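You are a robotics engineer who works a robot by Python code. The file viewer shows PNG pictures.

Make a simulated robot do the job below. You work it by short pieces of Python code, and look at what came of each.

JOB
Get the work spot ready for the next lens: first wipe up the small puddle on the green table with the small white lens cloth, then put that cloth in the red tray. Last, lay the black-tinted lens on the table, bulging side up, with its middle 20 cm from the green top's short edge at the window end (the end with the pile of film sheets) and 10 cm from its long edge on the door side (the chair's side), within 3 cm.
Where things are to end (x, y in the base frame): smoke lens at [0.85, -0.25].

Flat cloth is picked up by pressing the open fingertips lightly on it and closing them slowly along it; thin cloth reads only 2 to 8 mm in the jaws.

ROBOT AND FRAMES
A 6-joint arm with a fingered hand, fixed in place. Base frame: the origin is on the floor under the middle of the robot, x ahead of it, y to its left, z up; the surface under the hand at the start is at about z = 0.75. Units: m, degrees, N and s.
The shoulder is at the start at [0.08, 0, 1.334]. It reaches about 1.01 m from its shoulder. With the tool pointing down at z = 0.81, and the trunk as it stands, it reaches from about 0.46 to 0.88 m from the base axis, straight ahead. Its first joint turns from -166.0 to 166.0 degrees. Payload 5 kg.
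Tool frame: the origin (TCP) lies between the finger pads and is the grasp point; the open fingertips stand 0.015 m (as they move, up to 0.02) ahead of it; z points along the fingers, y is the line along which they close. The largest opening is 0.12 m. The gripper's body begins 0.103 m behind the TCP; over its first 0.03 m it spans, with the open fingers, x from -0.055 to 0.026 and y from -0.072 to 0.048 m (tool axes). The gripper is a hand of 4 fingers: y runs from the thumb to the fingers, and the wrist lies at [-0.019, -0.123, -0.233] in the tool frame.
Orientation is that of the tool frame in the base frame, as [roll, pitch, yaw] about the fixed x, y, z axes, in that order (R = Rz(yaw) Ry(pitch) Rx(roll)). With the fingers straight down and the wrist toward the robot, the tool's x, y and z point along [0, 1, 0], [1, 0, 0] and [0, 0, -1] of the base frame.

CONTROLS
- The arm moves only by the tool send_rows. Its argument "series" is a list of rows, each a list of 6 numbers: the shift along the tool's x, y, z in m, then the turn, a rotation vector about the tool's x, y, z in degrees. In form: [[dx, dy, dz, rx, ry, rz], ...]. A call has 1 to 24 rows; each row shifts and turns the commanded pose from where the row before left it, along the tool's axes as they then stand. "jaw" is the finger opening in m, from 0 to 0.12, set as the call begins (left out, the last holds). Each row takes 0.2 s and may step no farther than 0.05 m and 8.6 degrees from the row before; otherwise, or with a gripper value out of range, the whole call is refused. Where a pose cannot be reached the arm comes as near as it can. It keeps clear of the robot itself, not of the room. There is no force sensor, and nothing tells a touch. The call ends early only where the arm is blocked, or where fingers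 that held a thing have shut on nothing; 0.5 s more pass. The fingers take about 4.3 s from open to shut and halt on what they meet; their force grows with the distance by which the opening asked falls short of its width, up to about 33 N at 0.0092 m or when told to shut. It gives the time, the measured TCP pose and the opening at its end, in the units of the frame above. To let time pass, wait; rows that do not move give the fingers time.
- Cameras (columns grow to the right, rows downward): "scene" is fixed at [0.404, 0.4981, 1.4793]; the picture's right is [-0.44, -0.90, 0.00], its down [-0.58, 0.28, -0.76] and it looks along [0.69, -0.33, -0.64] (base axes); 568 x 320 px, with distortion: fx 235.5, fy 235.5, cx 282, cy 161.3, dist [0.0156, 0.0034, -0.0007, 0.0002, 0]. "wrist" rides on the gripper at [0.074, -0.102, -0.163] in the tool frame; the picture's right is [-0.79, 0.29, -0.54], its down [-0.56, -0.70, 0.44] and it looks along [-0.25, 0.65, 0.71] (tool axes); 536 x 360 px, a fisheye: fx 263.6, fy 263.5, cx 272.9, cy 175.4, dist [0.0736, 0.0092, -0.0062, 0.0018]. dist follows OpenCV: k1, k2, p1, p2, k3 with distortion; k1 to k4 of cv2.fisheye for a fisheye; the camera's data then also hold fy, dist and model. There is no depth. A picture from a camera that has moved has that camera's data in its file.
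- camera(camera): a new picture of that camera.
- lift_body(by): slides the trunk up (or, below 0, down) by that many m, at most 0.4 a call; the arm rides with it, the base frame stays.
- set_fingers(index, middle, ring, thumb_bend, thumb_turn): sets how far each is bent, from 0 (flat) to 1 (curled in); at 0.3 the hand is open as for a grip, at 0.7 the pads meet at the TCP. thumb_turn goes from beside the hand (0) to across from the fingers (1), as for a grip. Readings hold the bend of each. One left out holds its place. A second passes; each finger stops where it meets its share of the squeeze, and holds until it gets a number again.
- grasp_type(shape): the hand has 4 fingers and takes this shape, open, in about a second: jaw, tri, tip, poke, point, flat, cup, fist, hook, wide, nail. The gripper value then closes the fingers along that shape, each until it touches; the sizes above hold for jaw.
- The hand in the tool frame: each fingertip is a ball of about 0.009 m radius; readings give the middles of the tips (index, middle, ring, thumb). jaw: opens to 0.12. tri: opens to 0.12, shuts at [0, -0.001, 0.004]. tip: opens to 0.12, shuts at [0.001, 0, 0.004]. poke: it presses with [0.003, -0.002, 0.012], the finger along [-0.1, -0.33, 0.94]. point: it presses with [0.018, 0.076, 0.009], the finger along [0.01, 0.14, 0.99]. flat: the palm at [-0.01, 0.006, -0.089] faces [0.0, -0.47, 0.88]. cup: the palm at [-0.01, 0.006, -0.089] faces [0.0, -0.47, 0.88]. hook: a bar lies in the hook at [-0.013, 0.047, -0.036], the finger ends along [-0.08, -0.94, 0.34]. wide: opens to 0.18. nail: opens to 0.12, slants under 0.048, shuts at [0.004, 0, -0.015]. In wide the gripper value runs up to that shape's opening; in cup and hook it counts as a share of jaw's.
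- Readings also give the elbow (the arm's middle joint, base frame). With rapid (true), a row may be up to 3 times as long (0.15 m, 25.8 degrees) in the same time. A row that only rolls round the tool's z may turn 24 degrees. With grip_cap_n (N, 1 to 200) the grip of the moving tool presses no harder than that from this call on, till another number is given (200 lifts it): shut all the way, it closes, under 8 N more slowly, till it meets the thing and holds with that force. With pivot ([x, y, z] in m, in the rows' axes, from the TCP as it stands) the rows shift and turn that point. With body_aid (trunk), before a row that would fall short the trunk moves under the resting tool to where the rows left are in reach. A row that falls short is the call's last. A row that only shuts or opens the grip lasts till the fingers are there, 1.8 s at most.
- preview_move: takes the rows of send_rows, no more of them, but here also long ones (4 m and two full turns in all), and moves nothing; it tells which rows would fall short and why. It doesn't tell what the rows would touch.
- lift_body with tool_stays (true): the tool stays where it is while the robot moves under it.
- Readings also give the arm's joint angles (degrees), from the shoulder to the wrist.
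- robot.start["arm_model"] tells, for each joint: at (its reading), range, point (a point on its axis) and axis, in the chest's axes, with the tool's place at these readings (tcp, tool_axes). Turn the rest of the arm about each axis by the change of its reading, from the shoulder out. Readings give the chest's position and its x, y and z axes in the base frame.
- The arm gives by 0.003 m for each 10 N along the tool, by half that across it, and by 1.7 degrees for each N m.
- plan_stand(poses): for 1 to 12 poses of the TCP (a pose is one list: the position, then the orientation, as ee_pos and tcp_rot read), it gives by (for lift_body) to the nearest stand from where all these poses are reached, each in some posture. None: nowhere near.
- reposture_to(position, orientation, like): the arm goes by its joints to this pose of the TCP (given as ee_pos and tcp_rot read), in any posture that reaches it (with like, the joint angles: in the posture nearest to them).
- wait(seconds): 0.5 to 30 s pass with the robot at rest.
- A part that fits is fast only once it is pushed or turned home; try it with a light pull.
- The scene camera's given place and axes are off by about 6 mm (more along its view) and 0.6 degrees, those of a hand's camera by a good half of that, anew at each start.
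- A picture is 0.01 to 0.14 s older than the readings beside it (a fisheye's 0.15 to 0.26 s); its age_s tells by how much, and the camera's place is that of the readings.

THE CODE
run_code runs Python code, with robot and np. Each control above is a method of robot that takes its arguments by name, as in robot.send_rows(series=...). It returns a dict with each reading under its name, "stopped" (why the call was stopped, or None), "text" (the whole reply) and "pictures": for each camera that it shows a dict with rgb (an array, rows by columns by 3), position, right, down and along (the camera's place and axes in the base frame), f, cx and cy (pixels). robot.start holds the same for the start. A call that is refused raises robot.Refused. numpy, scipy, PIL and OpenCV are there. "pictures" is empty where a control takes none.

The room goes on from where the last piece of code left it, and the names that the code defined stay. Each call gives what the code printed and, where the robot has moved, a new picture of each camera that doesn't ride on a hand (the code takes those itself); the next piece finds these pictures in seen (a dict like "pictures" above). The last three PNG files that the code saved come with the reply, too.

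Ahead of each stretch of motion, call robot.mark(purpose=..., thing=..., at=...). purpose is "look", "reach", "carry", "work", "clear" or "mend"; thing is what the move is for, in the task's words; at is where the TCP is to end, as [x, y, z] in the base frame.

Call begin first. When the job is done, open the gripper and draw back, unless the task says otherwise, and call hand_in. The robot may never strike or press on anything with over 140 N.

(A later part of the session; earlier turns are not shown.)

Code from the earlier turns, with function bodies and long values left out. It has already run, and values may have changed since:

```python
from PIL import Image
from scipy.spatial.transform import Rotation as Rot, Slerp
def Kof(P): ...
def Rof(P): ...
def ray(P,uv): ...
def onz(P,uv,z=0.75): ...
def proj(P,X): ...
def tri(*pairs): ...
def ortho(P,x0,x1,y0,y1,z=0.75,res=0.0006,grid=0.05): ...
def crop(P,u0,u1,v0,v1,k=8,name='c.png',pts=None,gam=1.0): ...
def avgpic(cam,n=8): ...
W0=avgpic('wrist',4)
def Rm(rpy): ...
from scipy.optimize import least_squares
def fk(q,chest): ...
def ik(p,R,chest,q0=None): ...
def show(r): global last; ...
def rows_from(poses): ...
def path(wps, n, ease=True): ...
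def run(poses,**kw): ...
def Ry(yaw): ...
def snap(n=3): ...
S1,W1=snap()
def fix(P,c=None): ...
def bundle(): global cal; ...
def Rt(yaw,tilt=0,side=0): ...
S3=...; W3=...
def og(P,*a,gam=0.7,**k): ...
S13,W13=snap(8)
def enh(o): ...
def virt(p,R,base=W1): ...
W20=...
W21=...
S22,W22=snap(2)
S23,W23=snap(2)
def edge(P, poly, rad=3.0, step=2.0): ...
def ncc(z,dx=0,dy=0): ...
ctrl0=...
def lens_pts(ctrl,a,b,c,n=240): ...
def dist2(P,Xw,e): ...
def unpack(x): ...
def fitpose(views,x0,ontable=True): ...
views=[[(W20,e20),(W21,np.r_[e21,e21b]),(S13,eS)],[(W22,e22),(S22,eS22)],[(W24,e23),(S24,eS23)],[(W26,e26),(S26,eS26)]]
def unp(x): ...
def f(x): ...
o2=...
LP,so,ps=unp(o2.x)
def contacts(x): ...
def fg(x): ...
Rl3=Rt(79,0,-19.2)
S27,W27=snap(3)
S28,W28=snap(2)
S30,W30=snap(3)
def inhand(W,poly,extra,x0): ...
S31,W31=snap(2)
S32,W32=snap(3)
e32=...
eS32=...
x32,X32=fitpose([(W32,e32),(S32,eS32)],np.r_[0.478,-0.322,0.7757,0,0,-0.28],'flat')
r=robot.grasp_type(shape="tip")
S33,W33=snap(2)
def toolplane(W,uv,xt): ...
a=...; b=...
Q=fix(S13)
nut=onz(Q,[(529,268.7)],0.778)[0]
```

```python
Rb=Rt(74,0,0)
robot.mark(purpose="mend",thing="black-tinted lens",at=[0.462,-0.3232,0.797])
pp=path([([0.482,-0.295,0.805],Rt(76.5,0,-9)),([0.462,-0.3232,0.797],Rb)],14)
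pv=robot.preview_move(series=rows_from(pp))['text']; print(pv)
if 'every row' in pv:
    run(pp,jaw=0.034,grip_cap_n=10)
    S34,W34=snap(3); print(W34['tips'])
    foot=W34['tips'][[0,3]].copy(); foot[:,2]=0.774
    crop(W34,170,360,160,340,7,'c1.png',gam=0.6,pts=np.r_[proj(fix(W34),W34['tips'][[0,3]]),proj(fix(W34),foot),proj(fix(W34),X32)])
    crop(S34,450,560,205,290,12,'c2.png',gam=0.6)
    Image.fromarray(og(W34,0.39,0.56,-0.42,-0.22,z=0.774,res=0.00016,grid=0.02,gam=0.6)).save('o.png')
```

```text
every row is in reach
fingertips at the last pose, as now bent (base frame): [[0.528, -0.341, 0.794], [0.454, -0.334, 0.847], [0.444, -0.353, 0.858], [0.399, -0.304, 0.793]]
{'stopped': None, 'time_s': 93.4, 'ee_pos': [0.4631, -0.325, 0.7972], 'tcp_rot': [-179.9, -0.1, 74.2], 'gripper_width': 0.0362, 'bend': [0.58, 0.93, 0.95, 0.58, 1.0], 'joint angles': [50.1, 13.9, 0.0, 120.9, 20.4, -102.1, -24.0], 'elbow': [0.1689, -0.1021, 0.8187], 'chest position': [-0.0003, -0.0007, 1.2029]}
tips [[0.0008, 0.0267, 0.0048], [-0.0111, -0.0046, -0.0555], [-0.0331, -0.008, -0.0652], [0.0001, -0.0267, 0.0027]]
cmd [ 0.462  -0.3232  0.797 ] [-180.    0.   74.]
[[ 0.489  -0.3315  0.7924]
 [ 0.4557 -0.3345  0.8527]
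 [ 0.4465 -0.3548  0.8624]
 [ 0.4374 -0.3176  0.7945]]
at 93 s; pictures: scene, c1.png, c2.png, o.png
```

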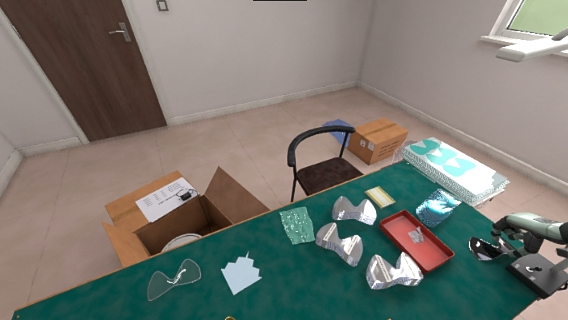

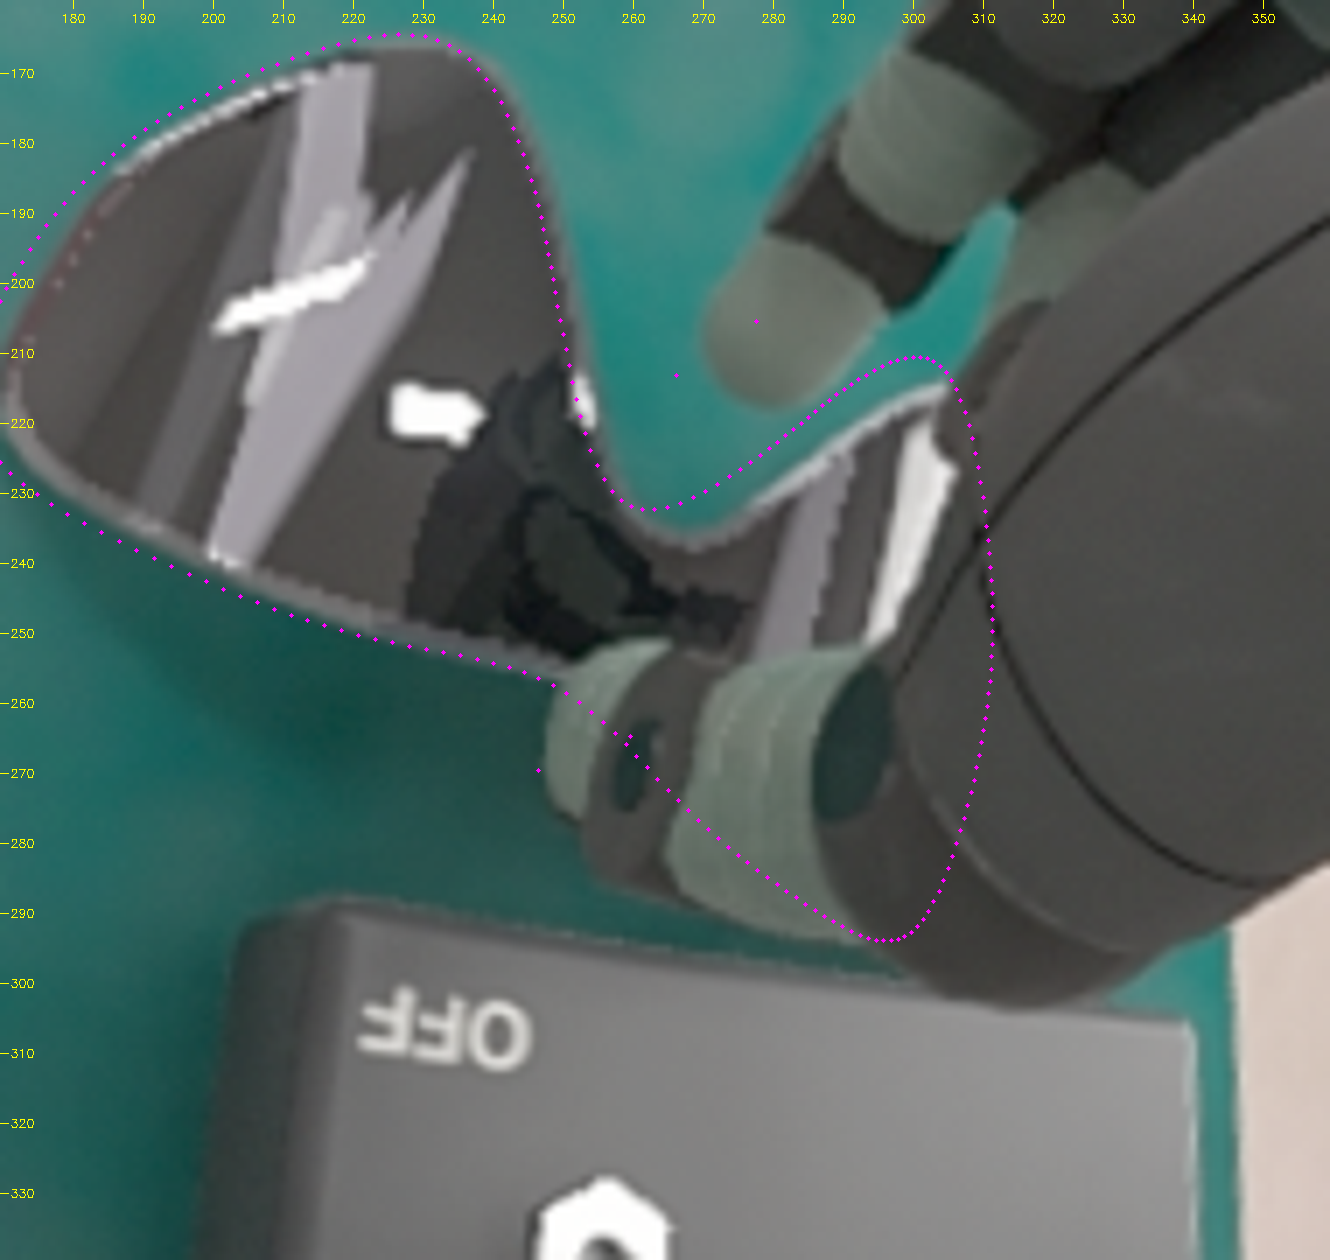

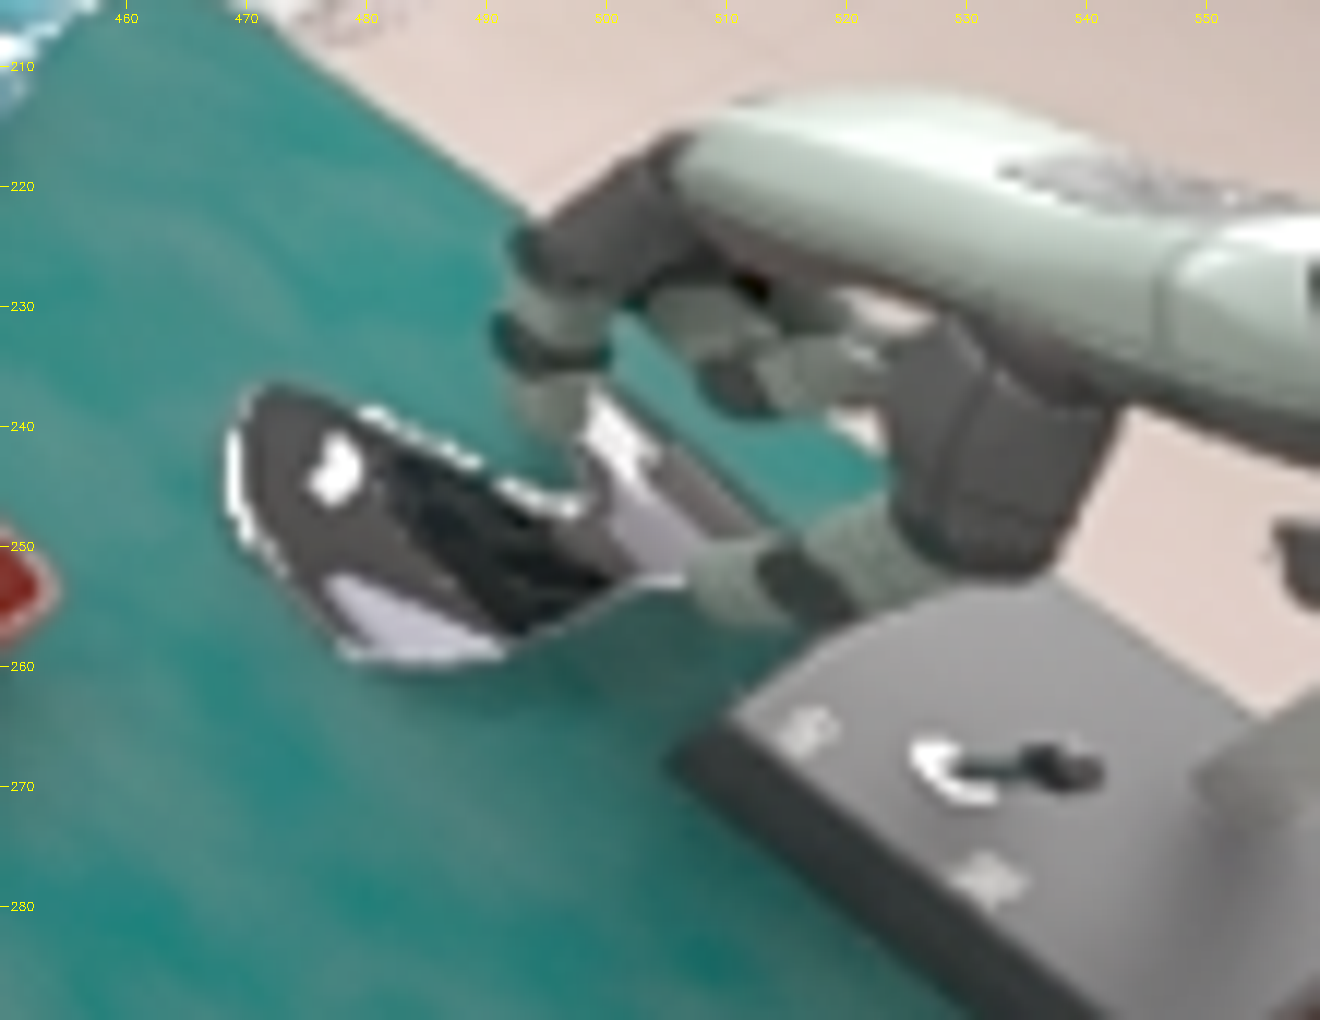

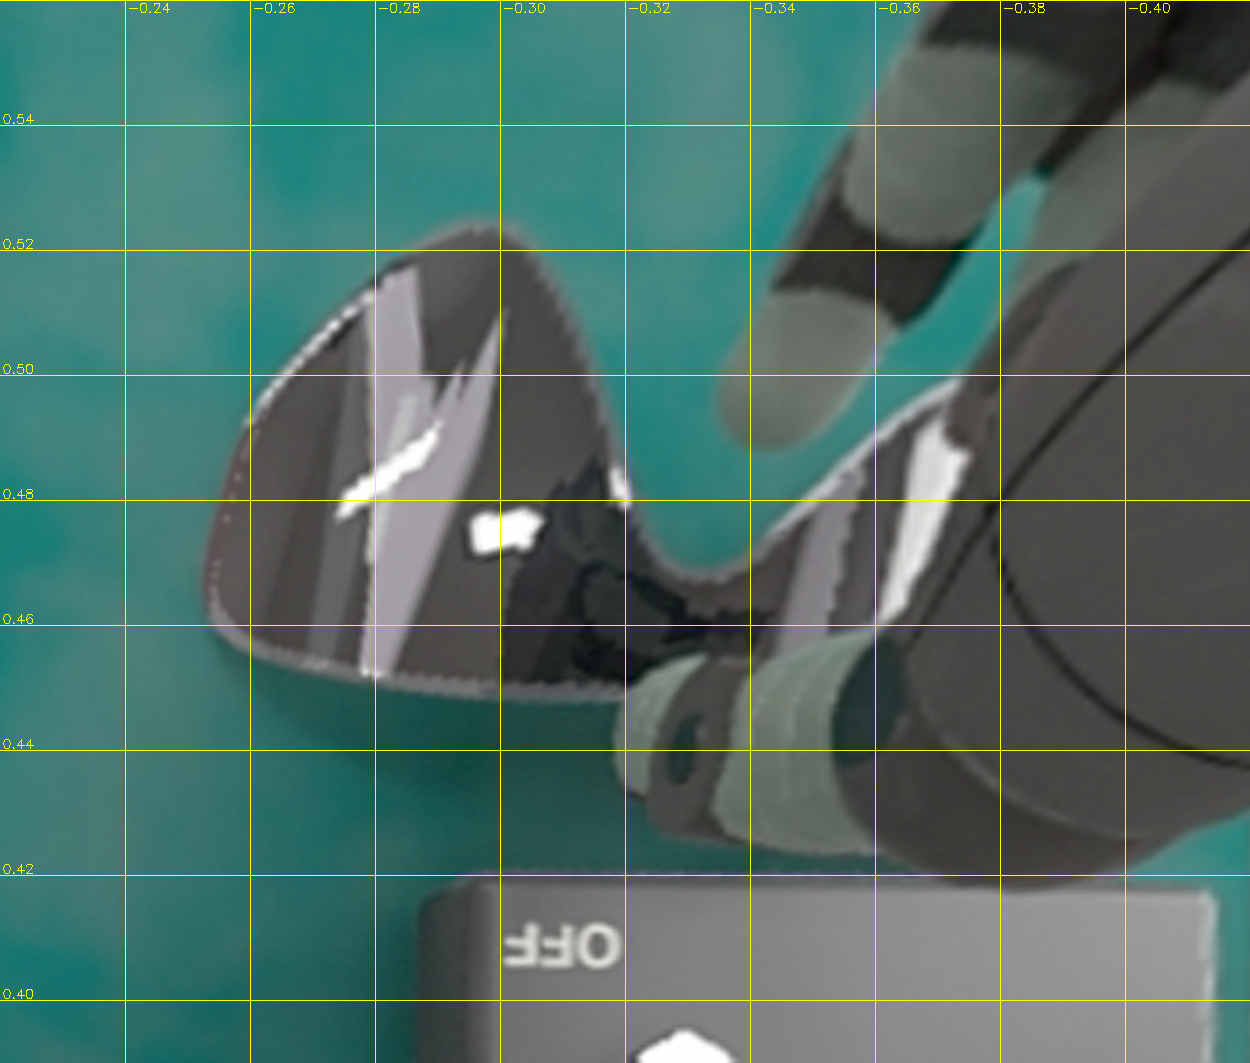

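```python
e34=edge(W34,[(246,255.5),(228,251),(205,243),(186,234),(173,225),(170,214),(175,198),(186,183),(205,171.5),(222,165.5),(233,165.5),(241,172),(247,187),(251.5,205),(255.5,222),(260,232),(267,235.3),(275,232),(286,224),(297,216.5)])
eS34=np.r_[edge(S34,[(468.5,243),(469.5,250),(475,256),(482,260),(490,259.7),(497,256.5),(502,253.7)],2,1),edge(S34,[(472,236.5),(481,238.2),(488,241.5),(494,245.3),(497,246)],2,1)]
e27=edge(W27,[(252,279),(240,271),(229,260),(225,246),(228,229),(238,211),(252,199.5),(268,193.7),(282,192.7),(291,198),(297,211),(301,225)])
views2=[views[0],views[1],views[2],views[3]+[(W27,e27)],[(W32,e32),(W34,e34),(S34,eS34)]]
nv=sum(1 for vs in views2 for P,e in vs if P['model']=='fisheye')
def unp2(x):
    ctrl=ctrl0+x[4:26].reshape(-1,2); ctrl[0,0]=ctrl[-1,0]=0
    Lp=lens_pts(ctrl,x[0],x[1],0); Lp[:,2]-=x[56]*Lp[:,1]**4*100
    return Lp,x[2:4],x[26:56].reshape(-1,6),x[57:].reshape(-1,3)
def f(x):
    Lp,s,ps_,off=unp2(x); r=list(x[4:26]/0.006)+list(s/0.005)+list(off.ravel()/0.0004)+[x[56]/2]; k=0
    for i,(vs,p) in enumerate(zip(views2,ps_)):
        Xw=Lp@Rot.from_rotvec(p[3:]).as_matrix().T+p[:3]
        for P,e in vs:
            if P['model']=='fisheye': d=off[k]; k+=1
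            else: d=[s[0],s[1],0]
            r+=list(dist2(P,Xw+d,e))
        r.append((Xw[120:,2].min()-0.751)/0.0005)
        if i!=1: r.append((Xw[:120,2].min()-0.751)/0.0005)
    return np.array(r)
o3=least_squares(f,np.r_[o2.x,x32,0,np.zeros(3*nv)],loss='soft_l1',x_scale=np.r_[.3,.3,[.001]*24,([.001]*3+[.02]*3)*5,.3,[.001]*(3*nv)],max_nfev=40)
LP,so,ps2,off=unp2(o3.x); print(o3.x[:4],o3.x[56],np.sqrt(np.mean(o3.fun**2))); print(off)
for p in ps2: print(p[:3],Rot.from_rotvec(p[3:]).as_euler('xyz',degrees=True))
X34=LP@Rot.from_rotvec(ps2[4][3:]).as_matrix().T+ps2[4][:3]+off[-1]
print(X34[[-9,-5,0,4,8]]);print(X34[[110,115,119,120,124,129]]); print(LP.min(0),LP.max(0))
crop(W34,160,350,150,330,7,'c1.png',gam=0.6,pts=proj(fix(W34),X34));
```

```text
[ 3.3405  1.789  -0.0027  0.0075] 1.157405739972201 0.4147061068485641
[[-0.0003  0.0002 -0.0004]
 [-0.0001 -0.0001 -0.    ]
 [ 0.0001  0.0001 -0.    ]
 [ 0.0003 -0.0002  0.0002]
 [ 0.0004  0.0011  0.    ]
 [-0.0005 -0.0003 -0.0002]
 [-0.0002  0.0007 -0.0003]
 [ 0.0003 -0.0013  0.    ]]
[ 0.4605 -0.3193  0.7737] [-0.1005 -0.4121 -0.4393]
[ 0.4605 -0.3268  0.7873] [  6.2486 -22.3671 -16.7986]
[ 0.4578 -0.3222  0.7812] [ -0.1076 -25.8488 -12.1181]
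[ 0.4684 -0.324   0.7739] [  0.1327  -0.1268 -12.8279]
[ 0.4732 -0.3294  0.774 ] [ -0.0752  -1.4639 -16.4482]
[[ 0.4402 -0.3366  0.7709]
 [ 0.4441 -0.3299  0.7717]
 [ 0.447  -0.3229  0.7719]
 [ 0.4483 -0.3155  0.7716]
 [ 0.4487 -0.3078  0.7708]]
[[ 0.4854 -0.3209  0.7735]
 [ 0.4749 -0.3245  0.7739]
 [ 0.4698 -0.3289  0.7739]
 [ 0.4694 -0.3303  0.7739]
 [ 0.4713 -0.3368  0.7739]
 [ 0.4781 -0.3455  0.7736]]
[-0.0337 -0.0755 -0.0229] [ 0.0481  0.0755 -0.    ]
at 93 s; pictures: c1.png
```

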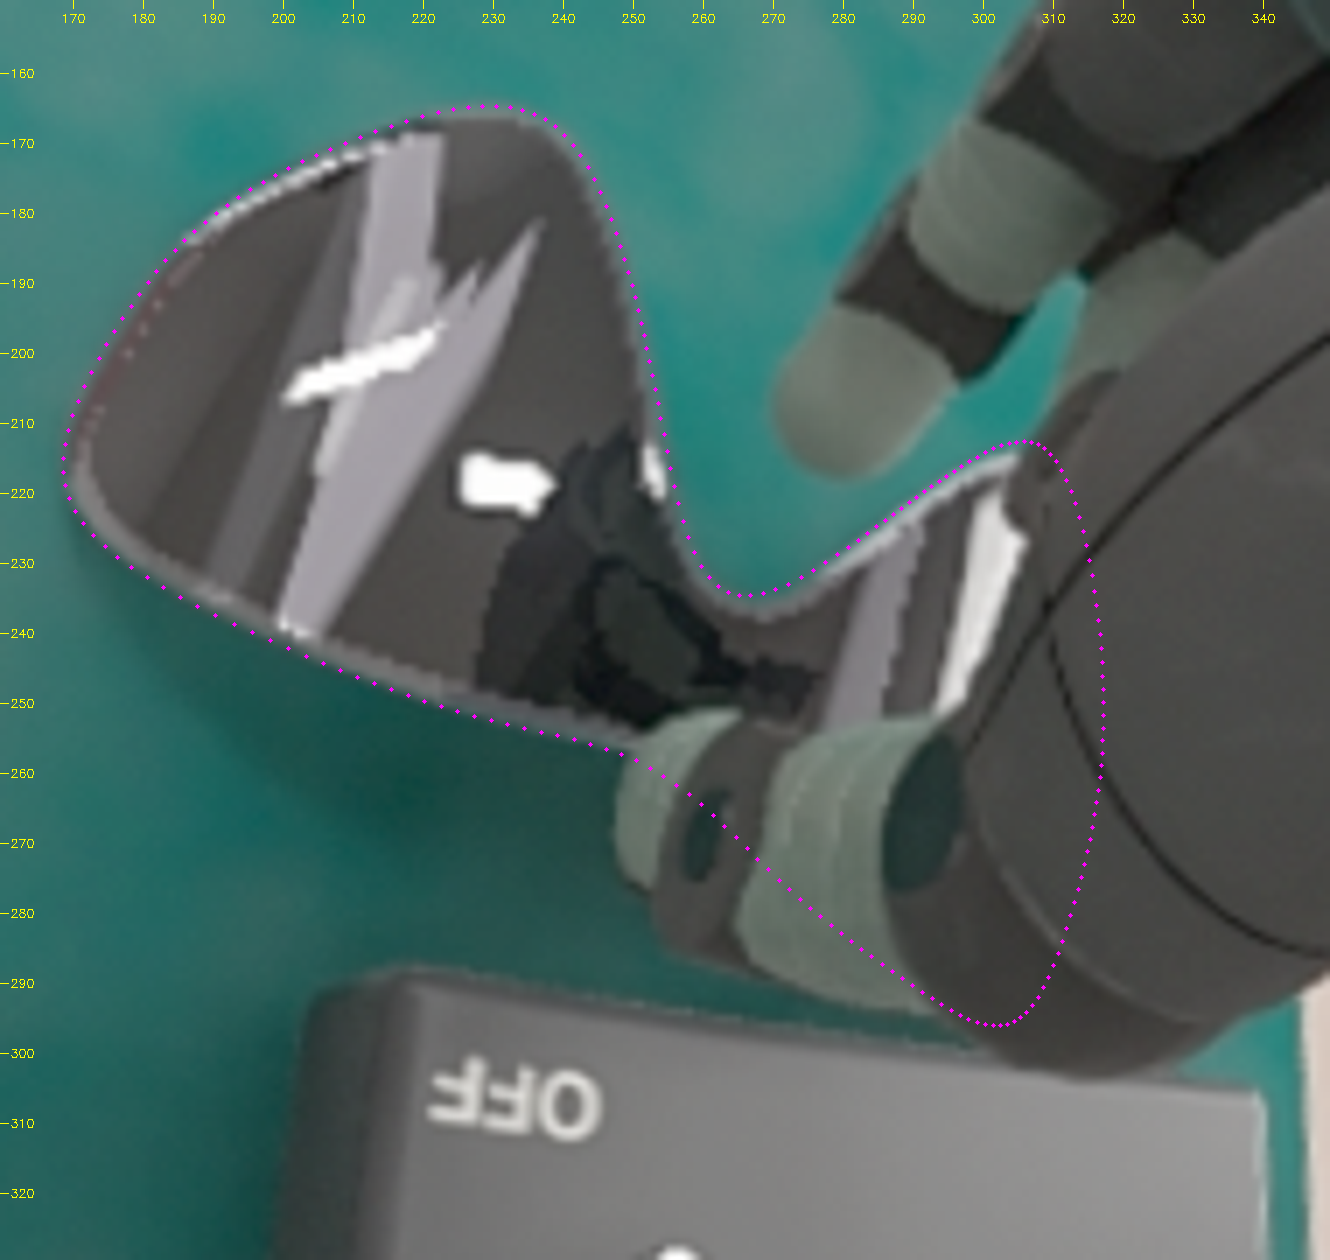

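```python
Rb=Rt(73.6,-1,0); g=np.array([0.4603,-0.3255,0.7755])
robot.mark(purpose="mend",thing="black-tinted lens",at=list(map(float,g)))
run(path([([0.4604,-0.3253,0.788],Rb),(g,Rb)],6))
S35,W35=snap(3); print(W35['tips'])
crop(W35,170,360,140,340,7,'c1.png',gam=0.6,pts=np.r_[proj(fix(W35),W35['tips'][[0,3]]),proj(fix(W35),X34)])
crop(S35,450,560,205,290,12,'c2.png',gam=0.6)
Image.fromarray(og(W35,0.39,0.56,-0.42,-0.22,z=0.774,res=0.00016,grid=0.02,gam=0.6)).save('o.png')
```

```text
{'stopped': None, 'time_s': 94.8, 'ee_pos': [0.4609, -0.3249, 0.7759], 'tcp_rot': [179.0, 0.0, 73.7], 'gripper_width': 0.0362, 'bend': [0.58, 0.93, 0.95, 0.58, 1.0], 'joint angles': [50.6, 11.3, 0.0, 119.8, 20.4, -97.7, -25.3], 'elbow': [0.1568, -0.0895, 0.8117], 'chest position': [-0.0003, -0.0004, 1.2029]}
tips [[0.0008, 0.0267, 0.0048], [-0.0111, -0.0046, -0.0555], [-0.0331, -0.008, -0.0652], [0.0001, -0.0267, 0.0027]]
cmd [ 0.4603 -0.3255  0.7755] [179.    0.   73.6]
[[ 0.4868 -0.3316  0.7716]
 [ 0.4524 -0.334   0.8313]
 [ 0.4428 -0.3541  0.841 ]
 [ 0.4354 -0.3173  0.7727]]
at 95 s; pictures: scene, c1.png, c2.png, o.png
```

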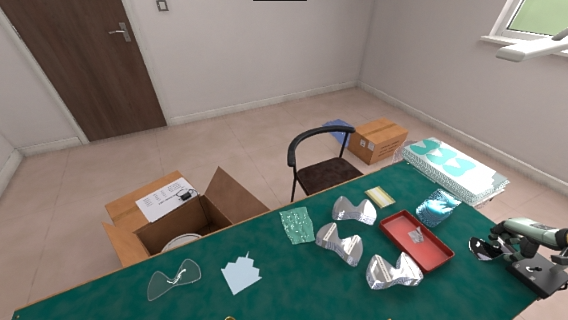

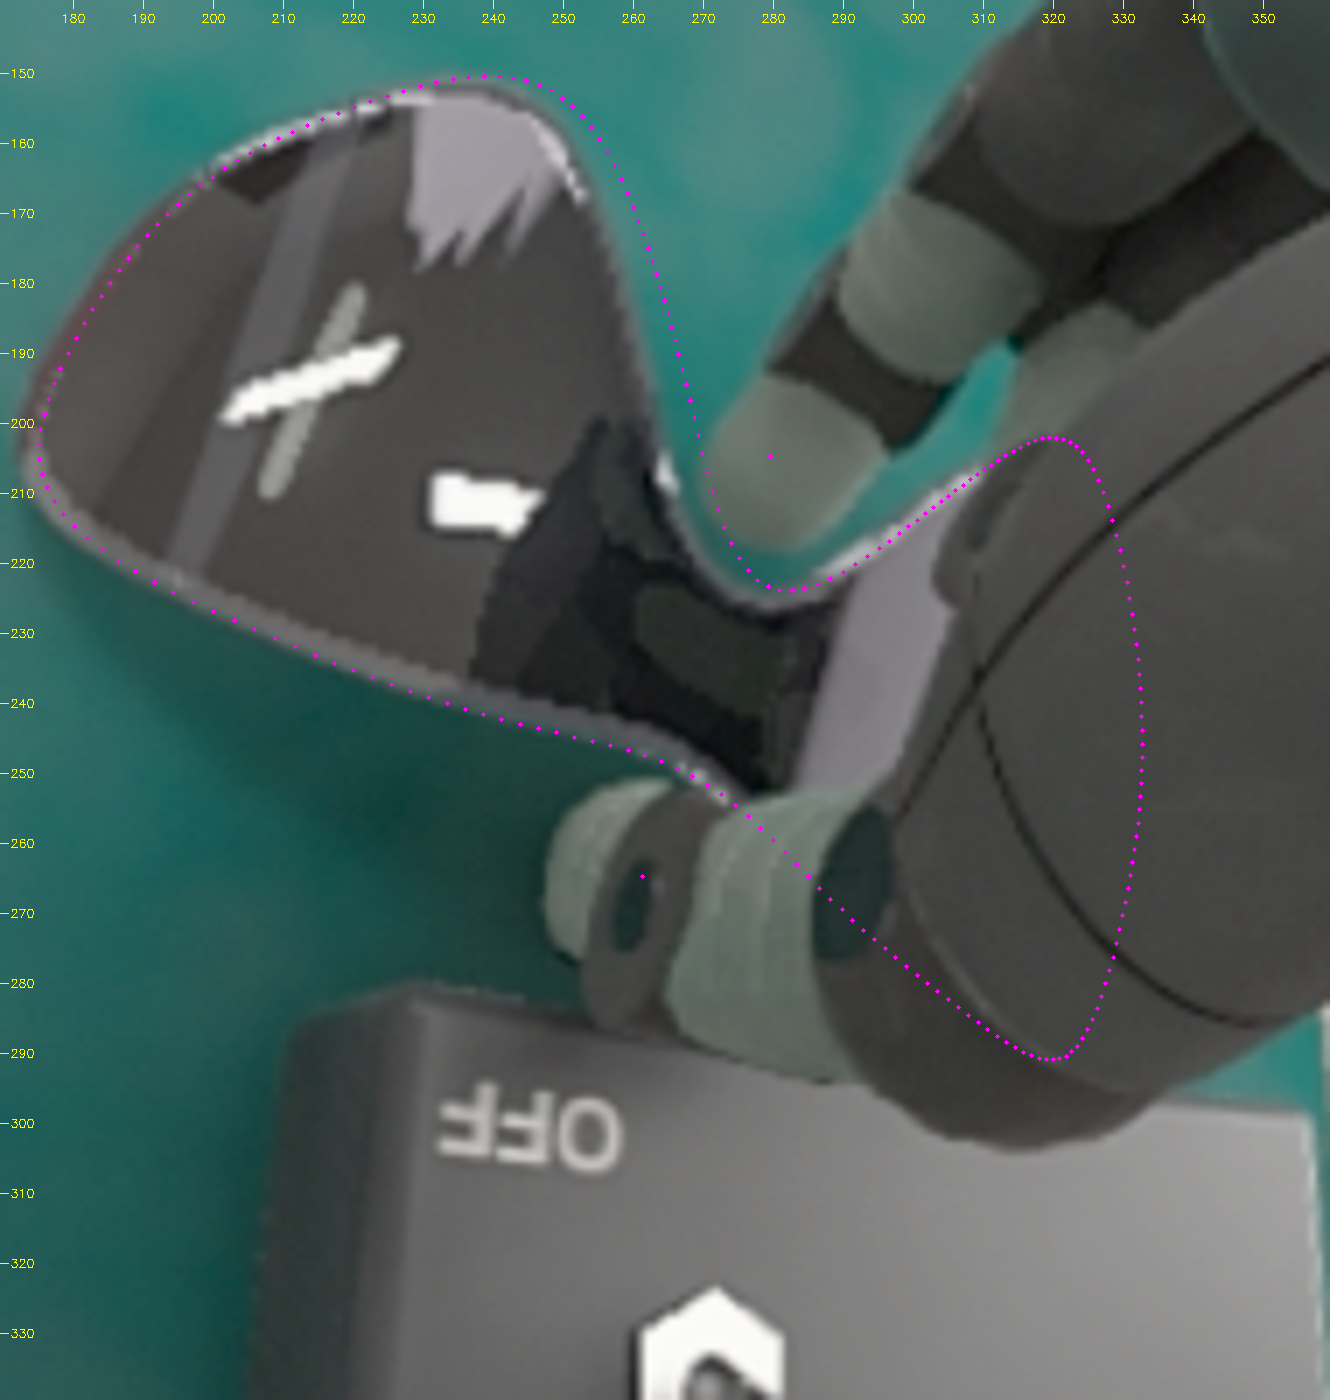

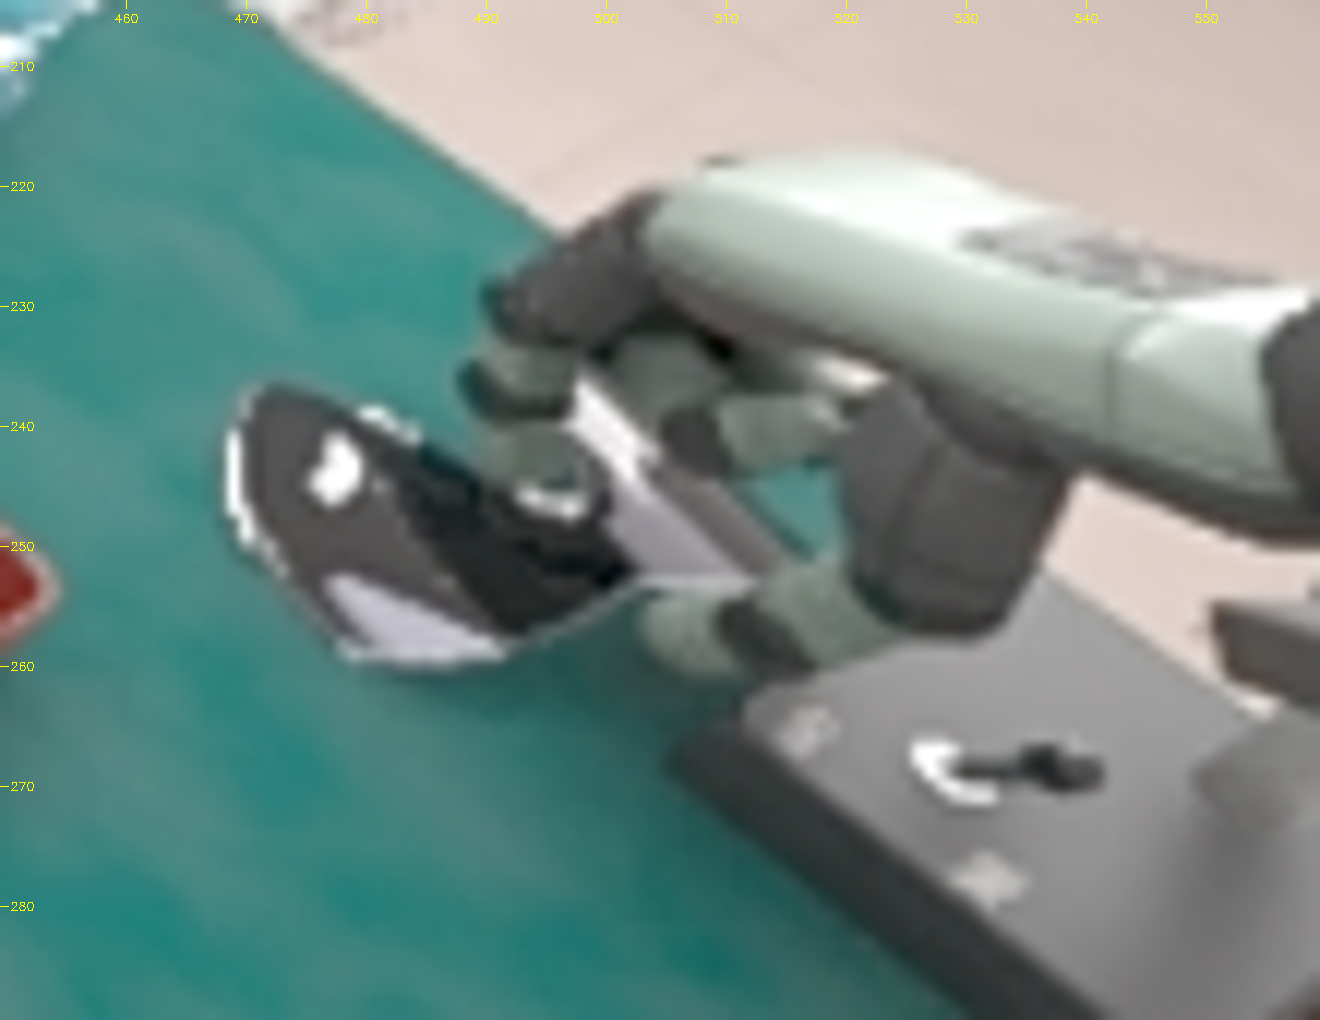

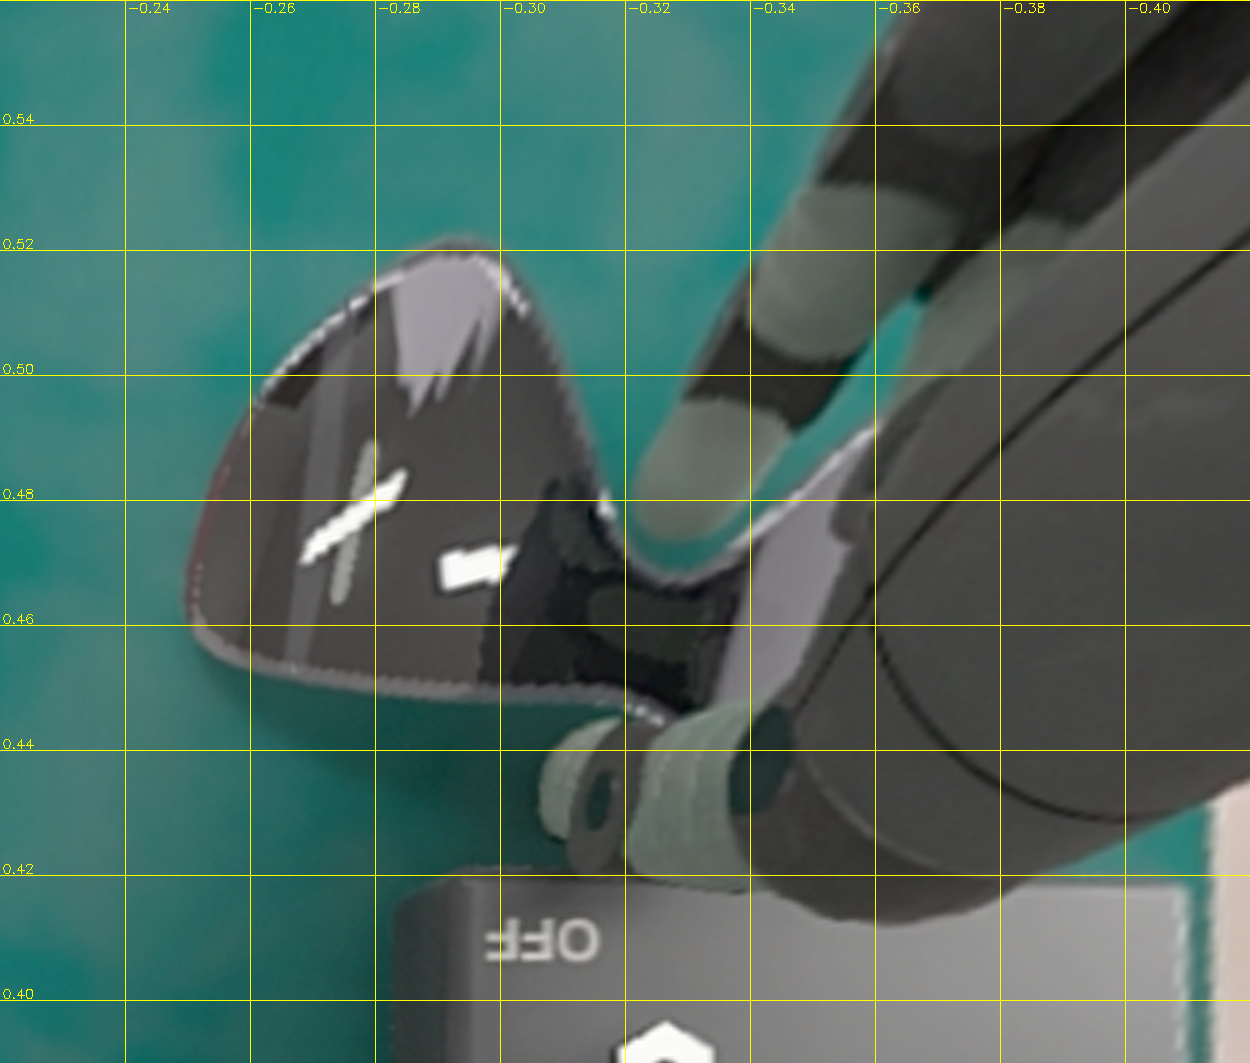

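```python
g=g+[-0.0005,0,-0.0007]
run([(g,Rb)]*6,jaw=0.0,grip_cap_n=7)
S36,W36=snap(2); print(W36['tips'])
a=crop(W35,160,350,140,320,4,'c1.png',gam=0.6);b=crop(W36,160,350,140,320,4,'c1.png',gam=0.6)
Image.fromarray(np.hstack([a,b])).save('c1.png')
crop(S36,450,560,205,290,12,'c2.png',gam=0.6);
```

```text
{'stopped': None, 'time_s': 97.0, 'ee_pos': [0.4607, -0.3252, 0.7737], 'tcp_rot': [179.0, 0.0, 73.7], 'gripper_width': 0.0163, 'bend': [0.69, 1.0, 1.0, 0.65, 1.0], 'joint angles': [50.6, 11.2, 0.0, 119.8, 20.4, -97.5, -25.4], 'elbow': [0.1533, -0.089, 0.8145], 'chest position': [-0.0003, -0.0005, 1.2029]}
tips [[0.0016, 0.0124, 0.0029], [-0.0115, -0.0024, -0.0686], [-0.0329, -0.0059, -0.0775], [-0.0003, -0.0122, 0.0006]]
cmd [ 0.4598 -0.3255  0.7748] [179.    0.   73.6]
[[ 0.4731 -0.3272  0.771 ]
 [ 0.454  -0.3352  0.8422]
 [ 0.4445 -0.3547  0.8511]
 [ 0.4489 -0.3221  0.7729]]
at 97 s; pictures: scene, c1.png, c2.png
```

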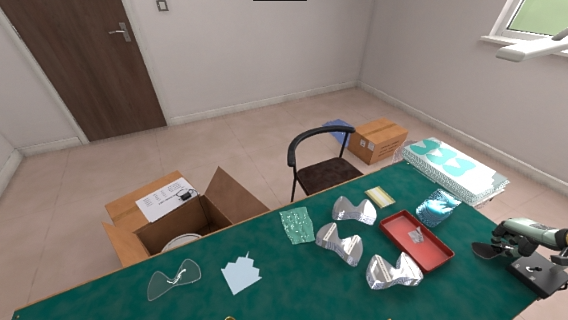

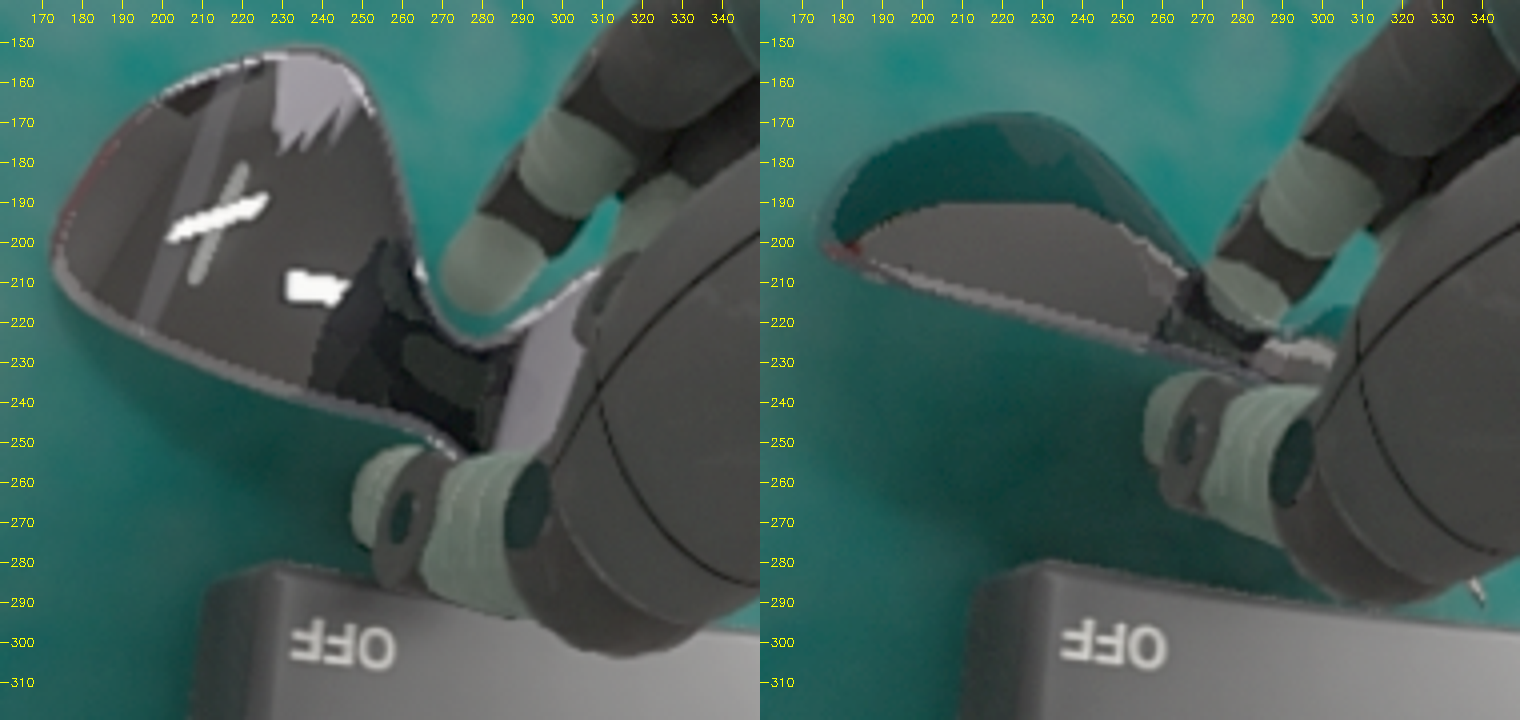

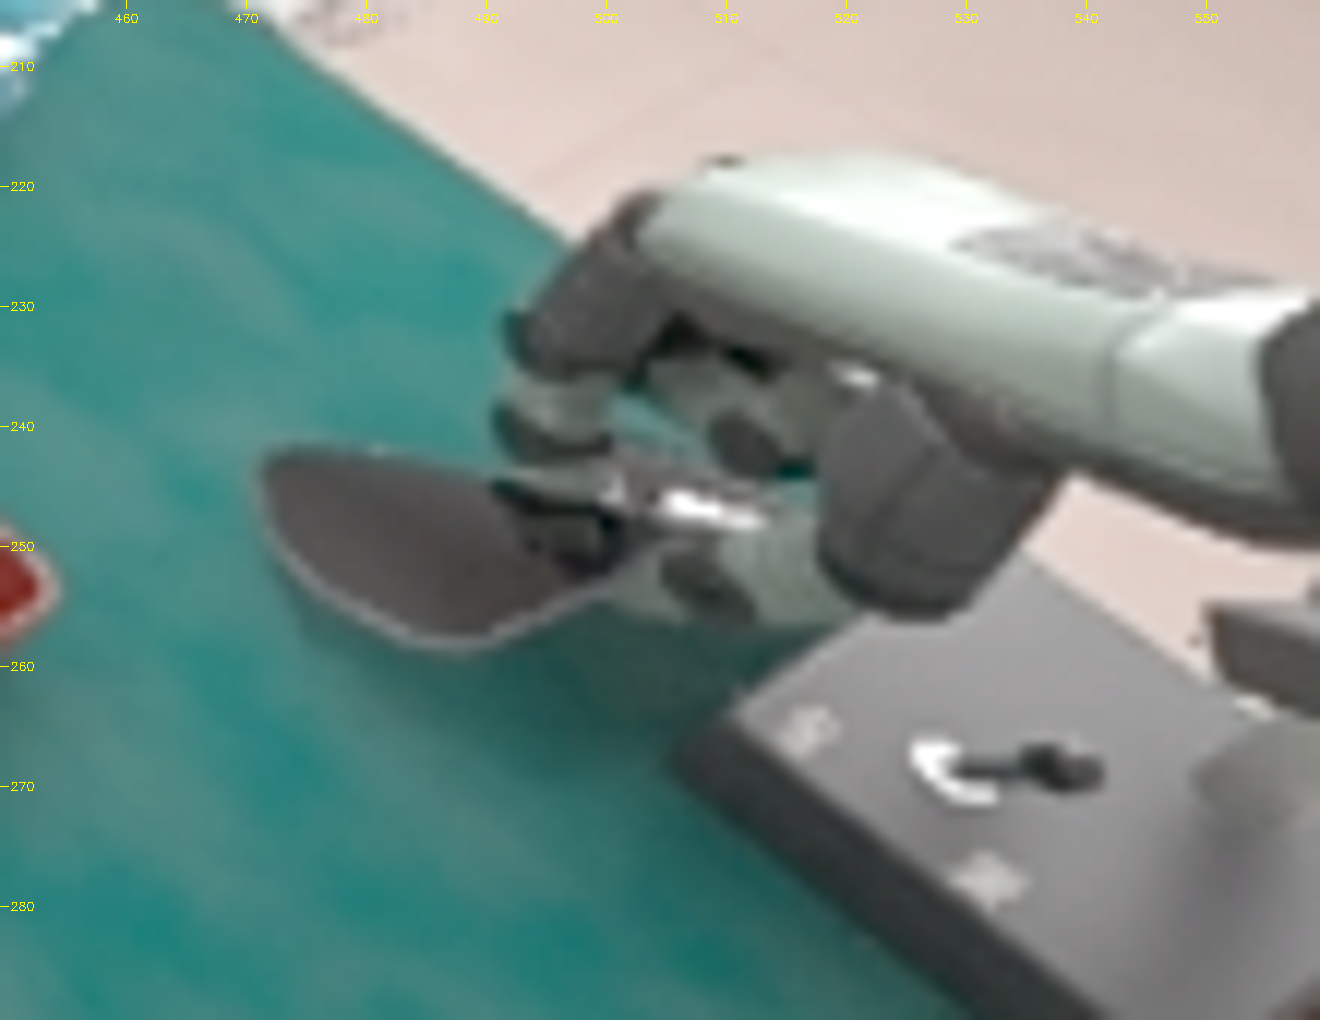

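```python
S37,W37=snap(3)
print(np.abs(W37['rgb'][160:290,170:340].astype(float)-W36['rgb'][160:290,170:340]).mean())
e37=np.array([(270,232),(255,228.5),(230,222.5),(205,215),(185,208.5),(175,203),(174,195),(180,184),(192,174.5),(208,169),(225,167.3),(238,171),(249,181),(259,193),(268,205),(277,215),(286,221),(296,219),(304,215)])
eS37=np.r_[edge(S37,[(490,243.2),(482,241.8),(474,241.3),(470.8,243.5),(472,250),(478,256),(486,259),(493,257),(499,254)],2,1)]
x37,X37=fitpose([(W37,e37),(S37,eS37)],np.r_[0.472,-0.328,0.78,0.05,0.35,-0.28],False)
print(X37[::8])
crop(W37,160,350,140,320,7,'c1.png',gam=0.6,pts=proj(fix(W37),X37))
crop(S37,450,560,205,290,12,'c2.png',gam=0.6,pts=proj(fix(S37),X37+[so[0],so[1],0]));
```

```text
0.6892458521870286
pose [ 0.472  -0.3294  0.781 ] [ -0.441   28.596  -17.0583] rms 0.7131194176984995
[[ 0.4482 -0.3221  0.793 ]
 [ 0.4498 -0.3069  0.7933]
 [ 0.4506 -0.2917  0.7922]
 [ 0.4526 -0.2759  0.7885]
 [ 0.4558 -0.2599  0.7815]
 [ 0.4637 -0.2511  0.7724]
 [ 0.4771 -0.2522  0.764 ]
 [ 0.49   -0.257   0.7571]
 [ 0.5013 -0.2652  0.7525]
 [ 0.5118 -0.2775  0.7492]
 [ 0.5199 -0.2923  0.7469]
 [ 0.5162 -0.3041  0.7521]
 [ 0.5041 -0.3113  0.7621]
 [ 0.4924 -0.3158  0.7702]
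 [ 0.4788 -0.3206  0.7783]
 [ 0.4684 -0.329   0.7829]
 [ 0.474  -0.3421  0.7774]
 [ 0.4824 -0.3534  0.7695]
 [ 0.4894 -0.3639  0.7614]
 [ 0.495  -0.377   0.7515]
 [ 0.4896 -0.3884  0.7476]
 [ 0.4742 -0.3958  0.7505]
 [ 0.4589 -0.3997  0.7539]
 [ 0.4451 -0.3997  0.7588]
 [ 0.4316 -0.396   0.766 ]
 [ 0.4207 -0.3889  0.7745]
 [ 0.4205 -0.3764  0.7834]
 [ 0.4271 -0.3611  0.7897]
 [ 0.4342 -0.347   0.7928]
 [ 0.4422 -0.334   0.7934]]
at 97 s; pictures: c1.png, c2.png
```

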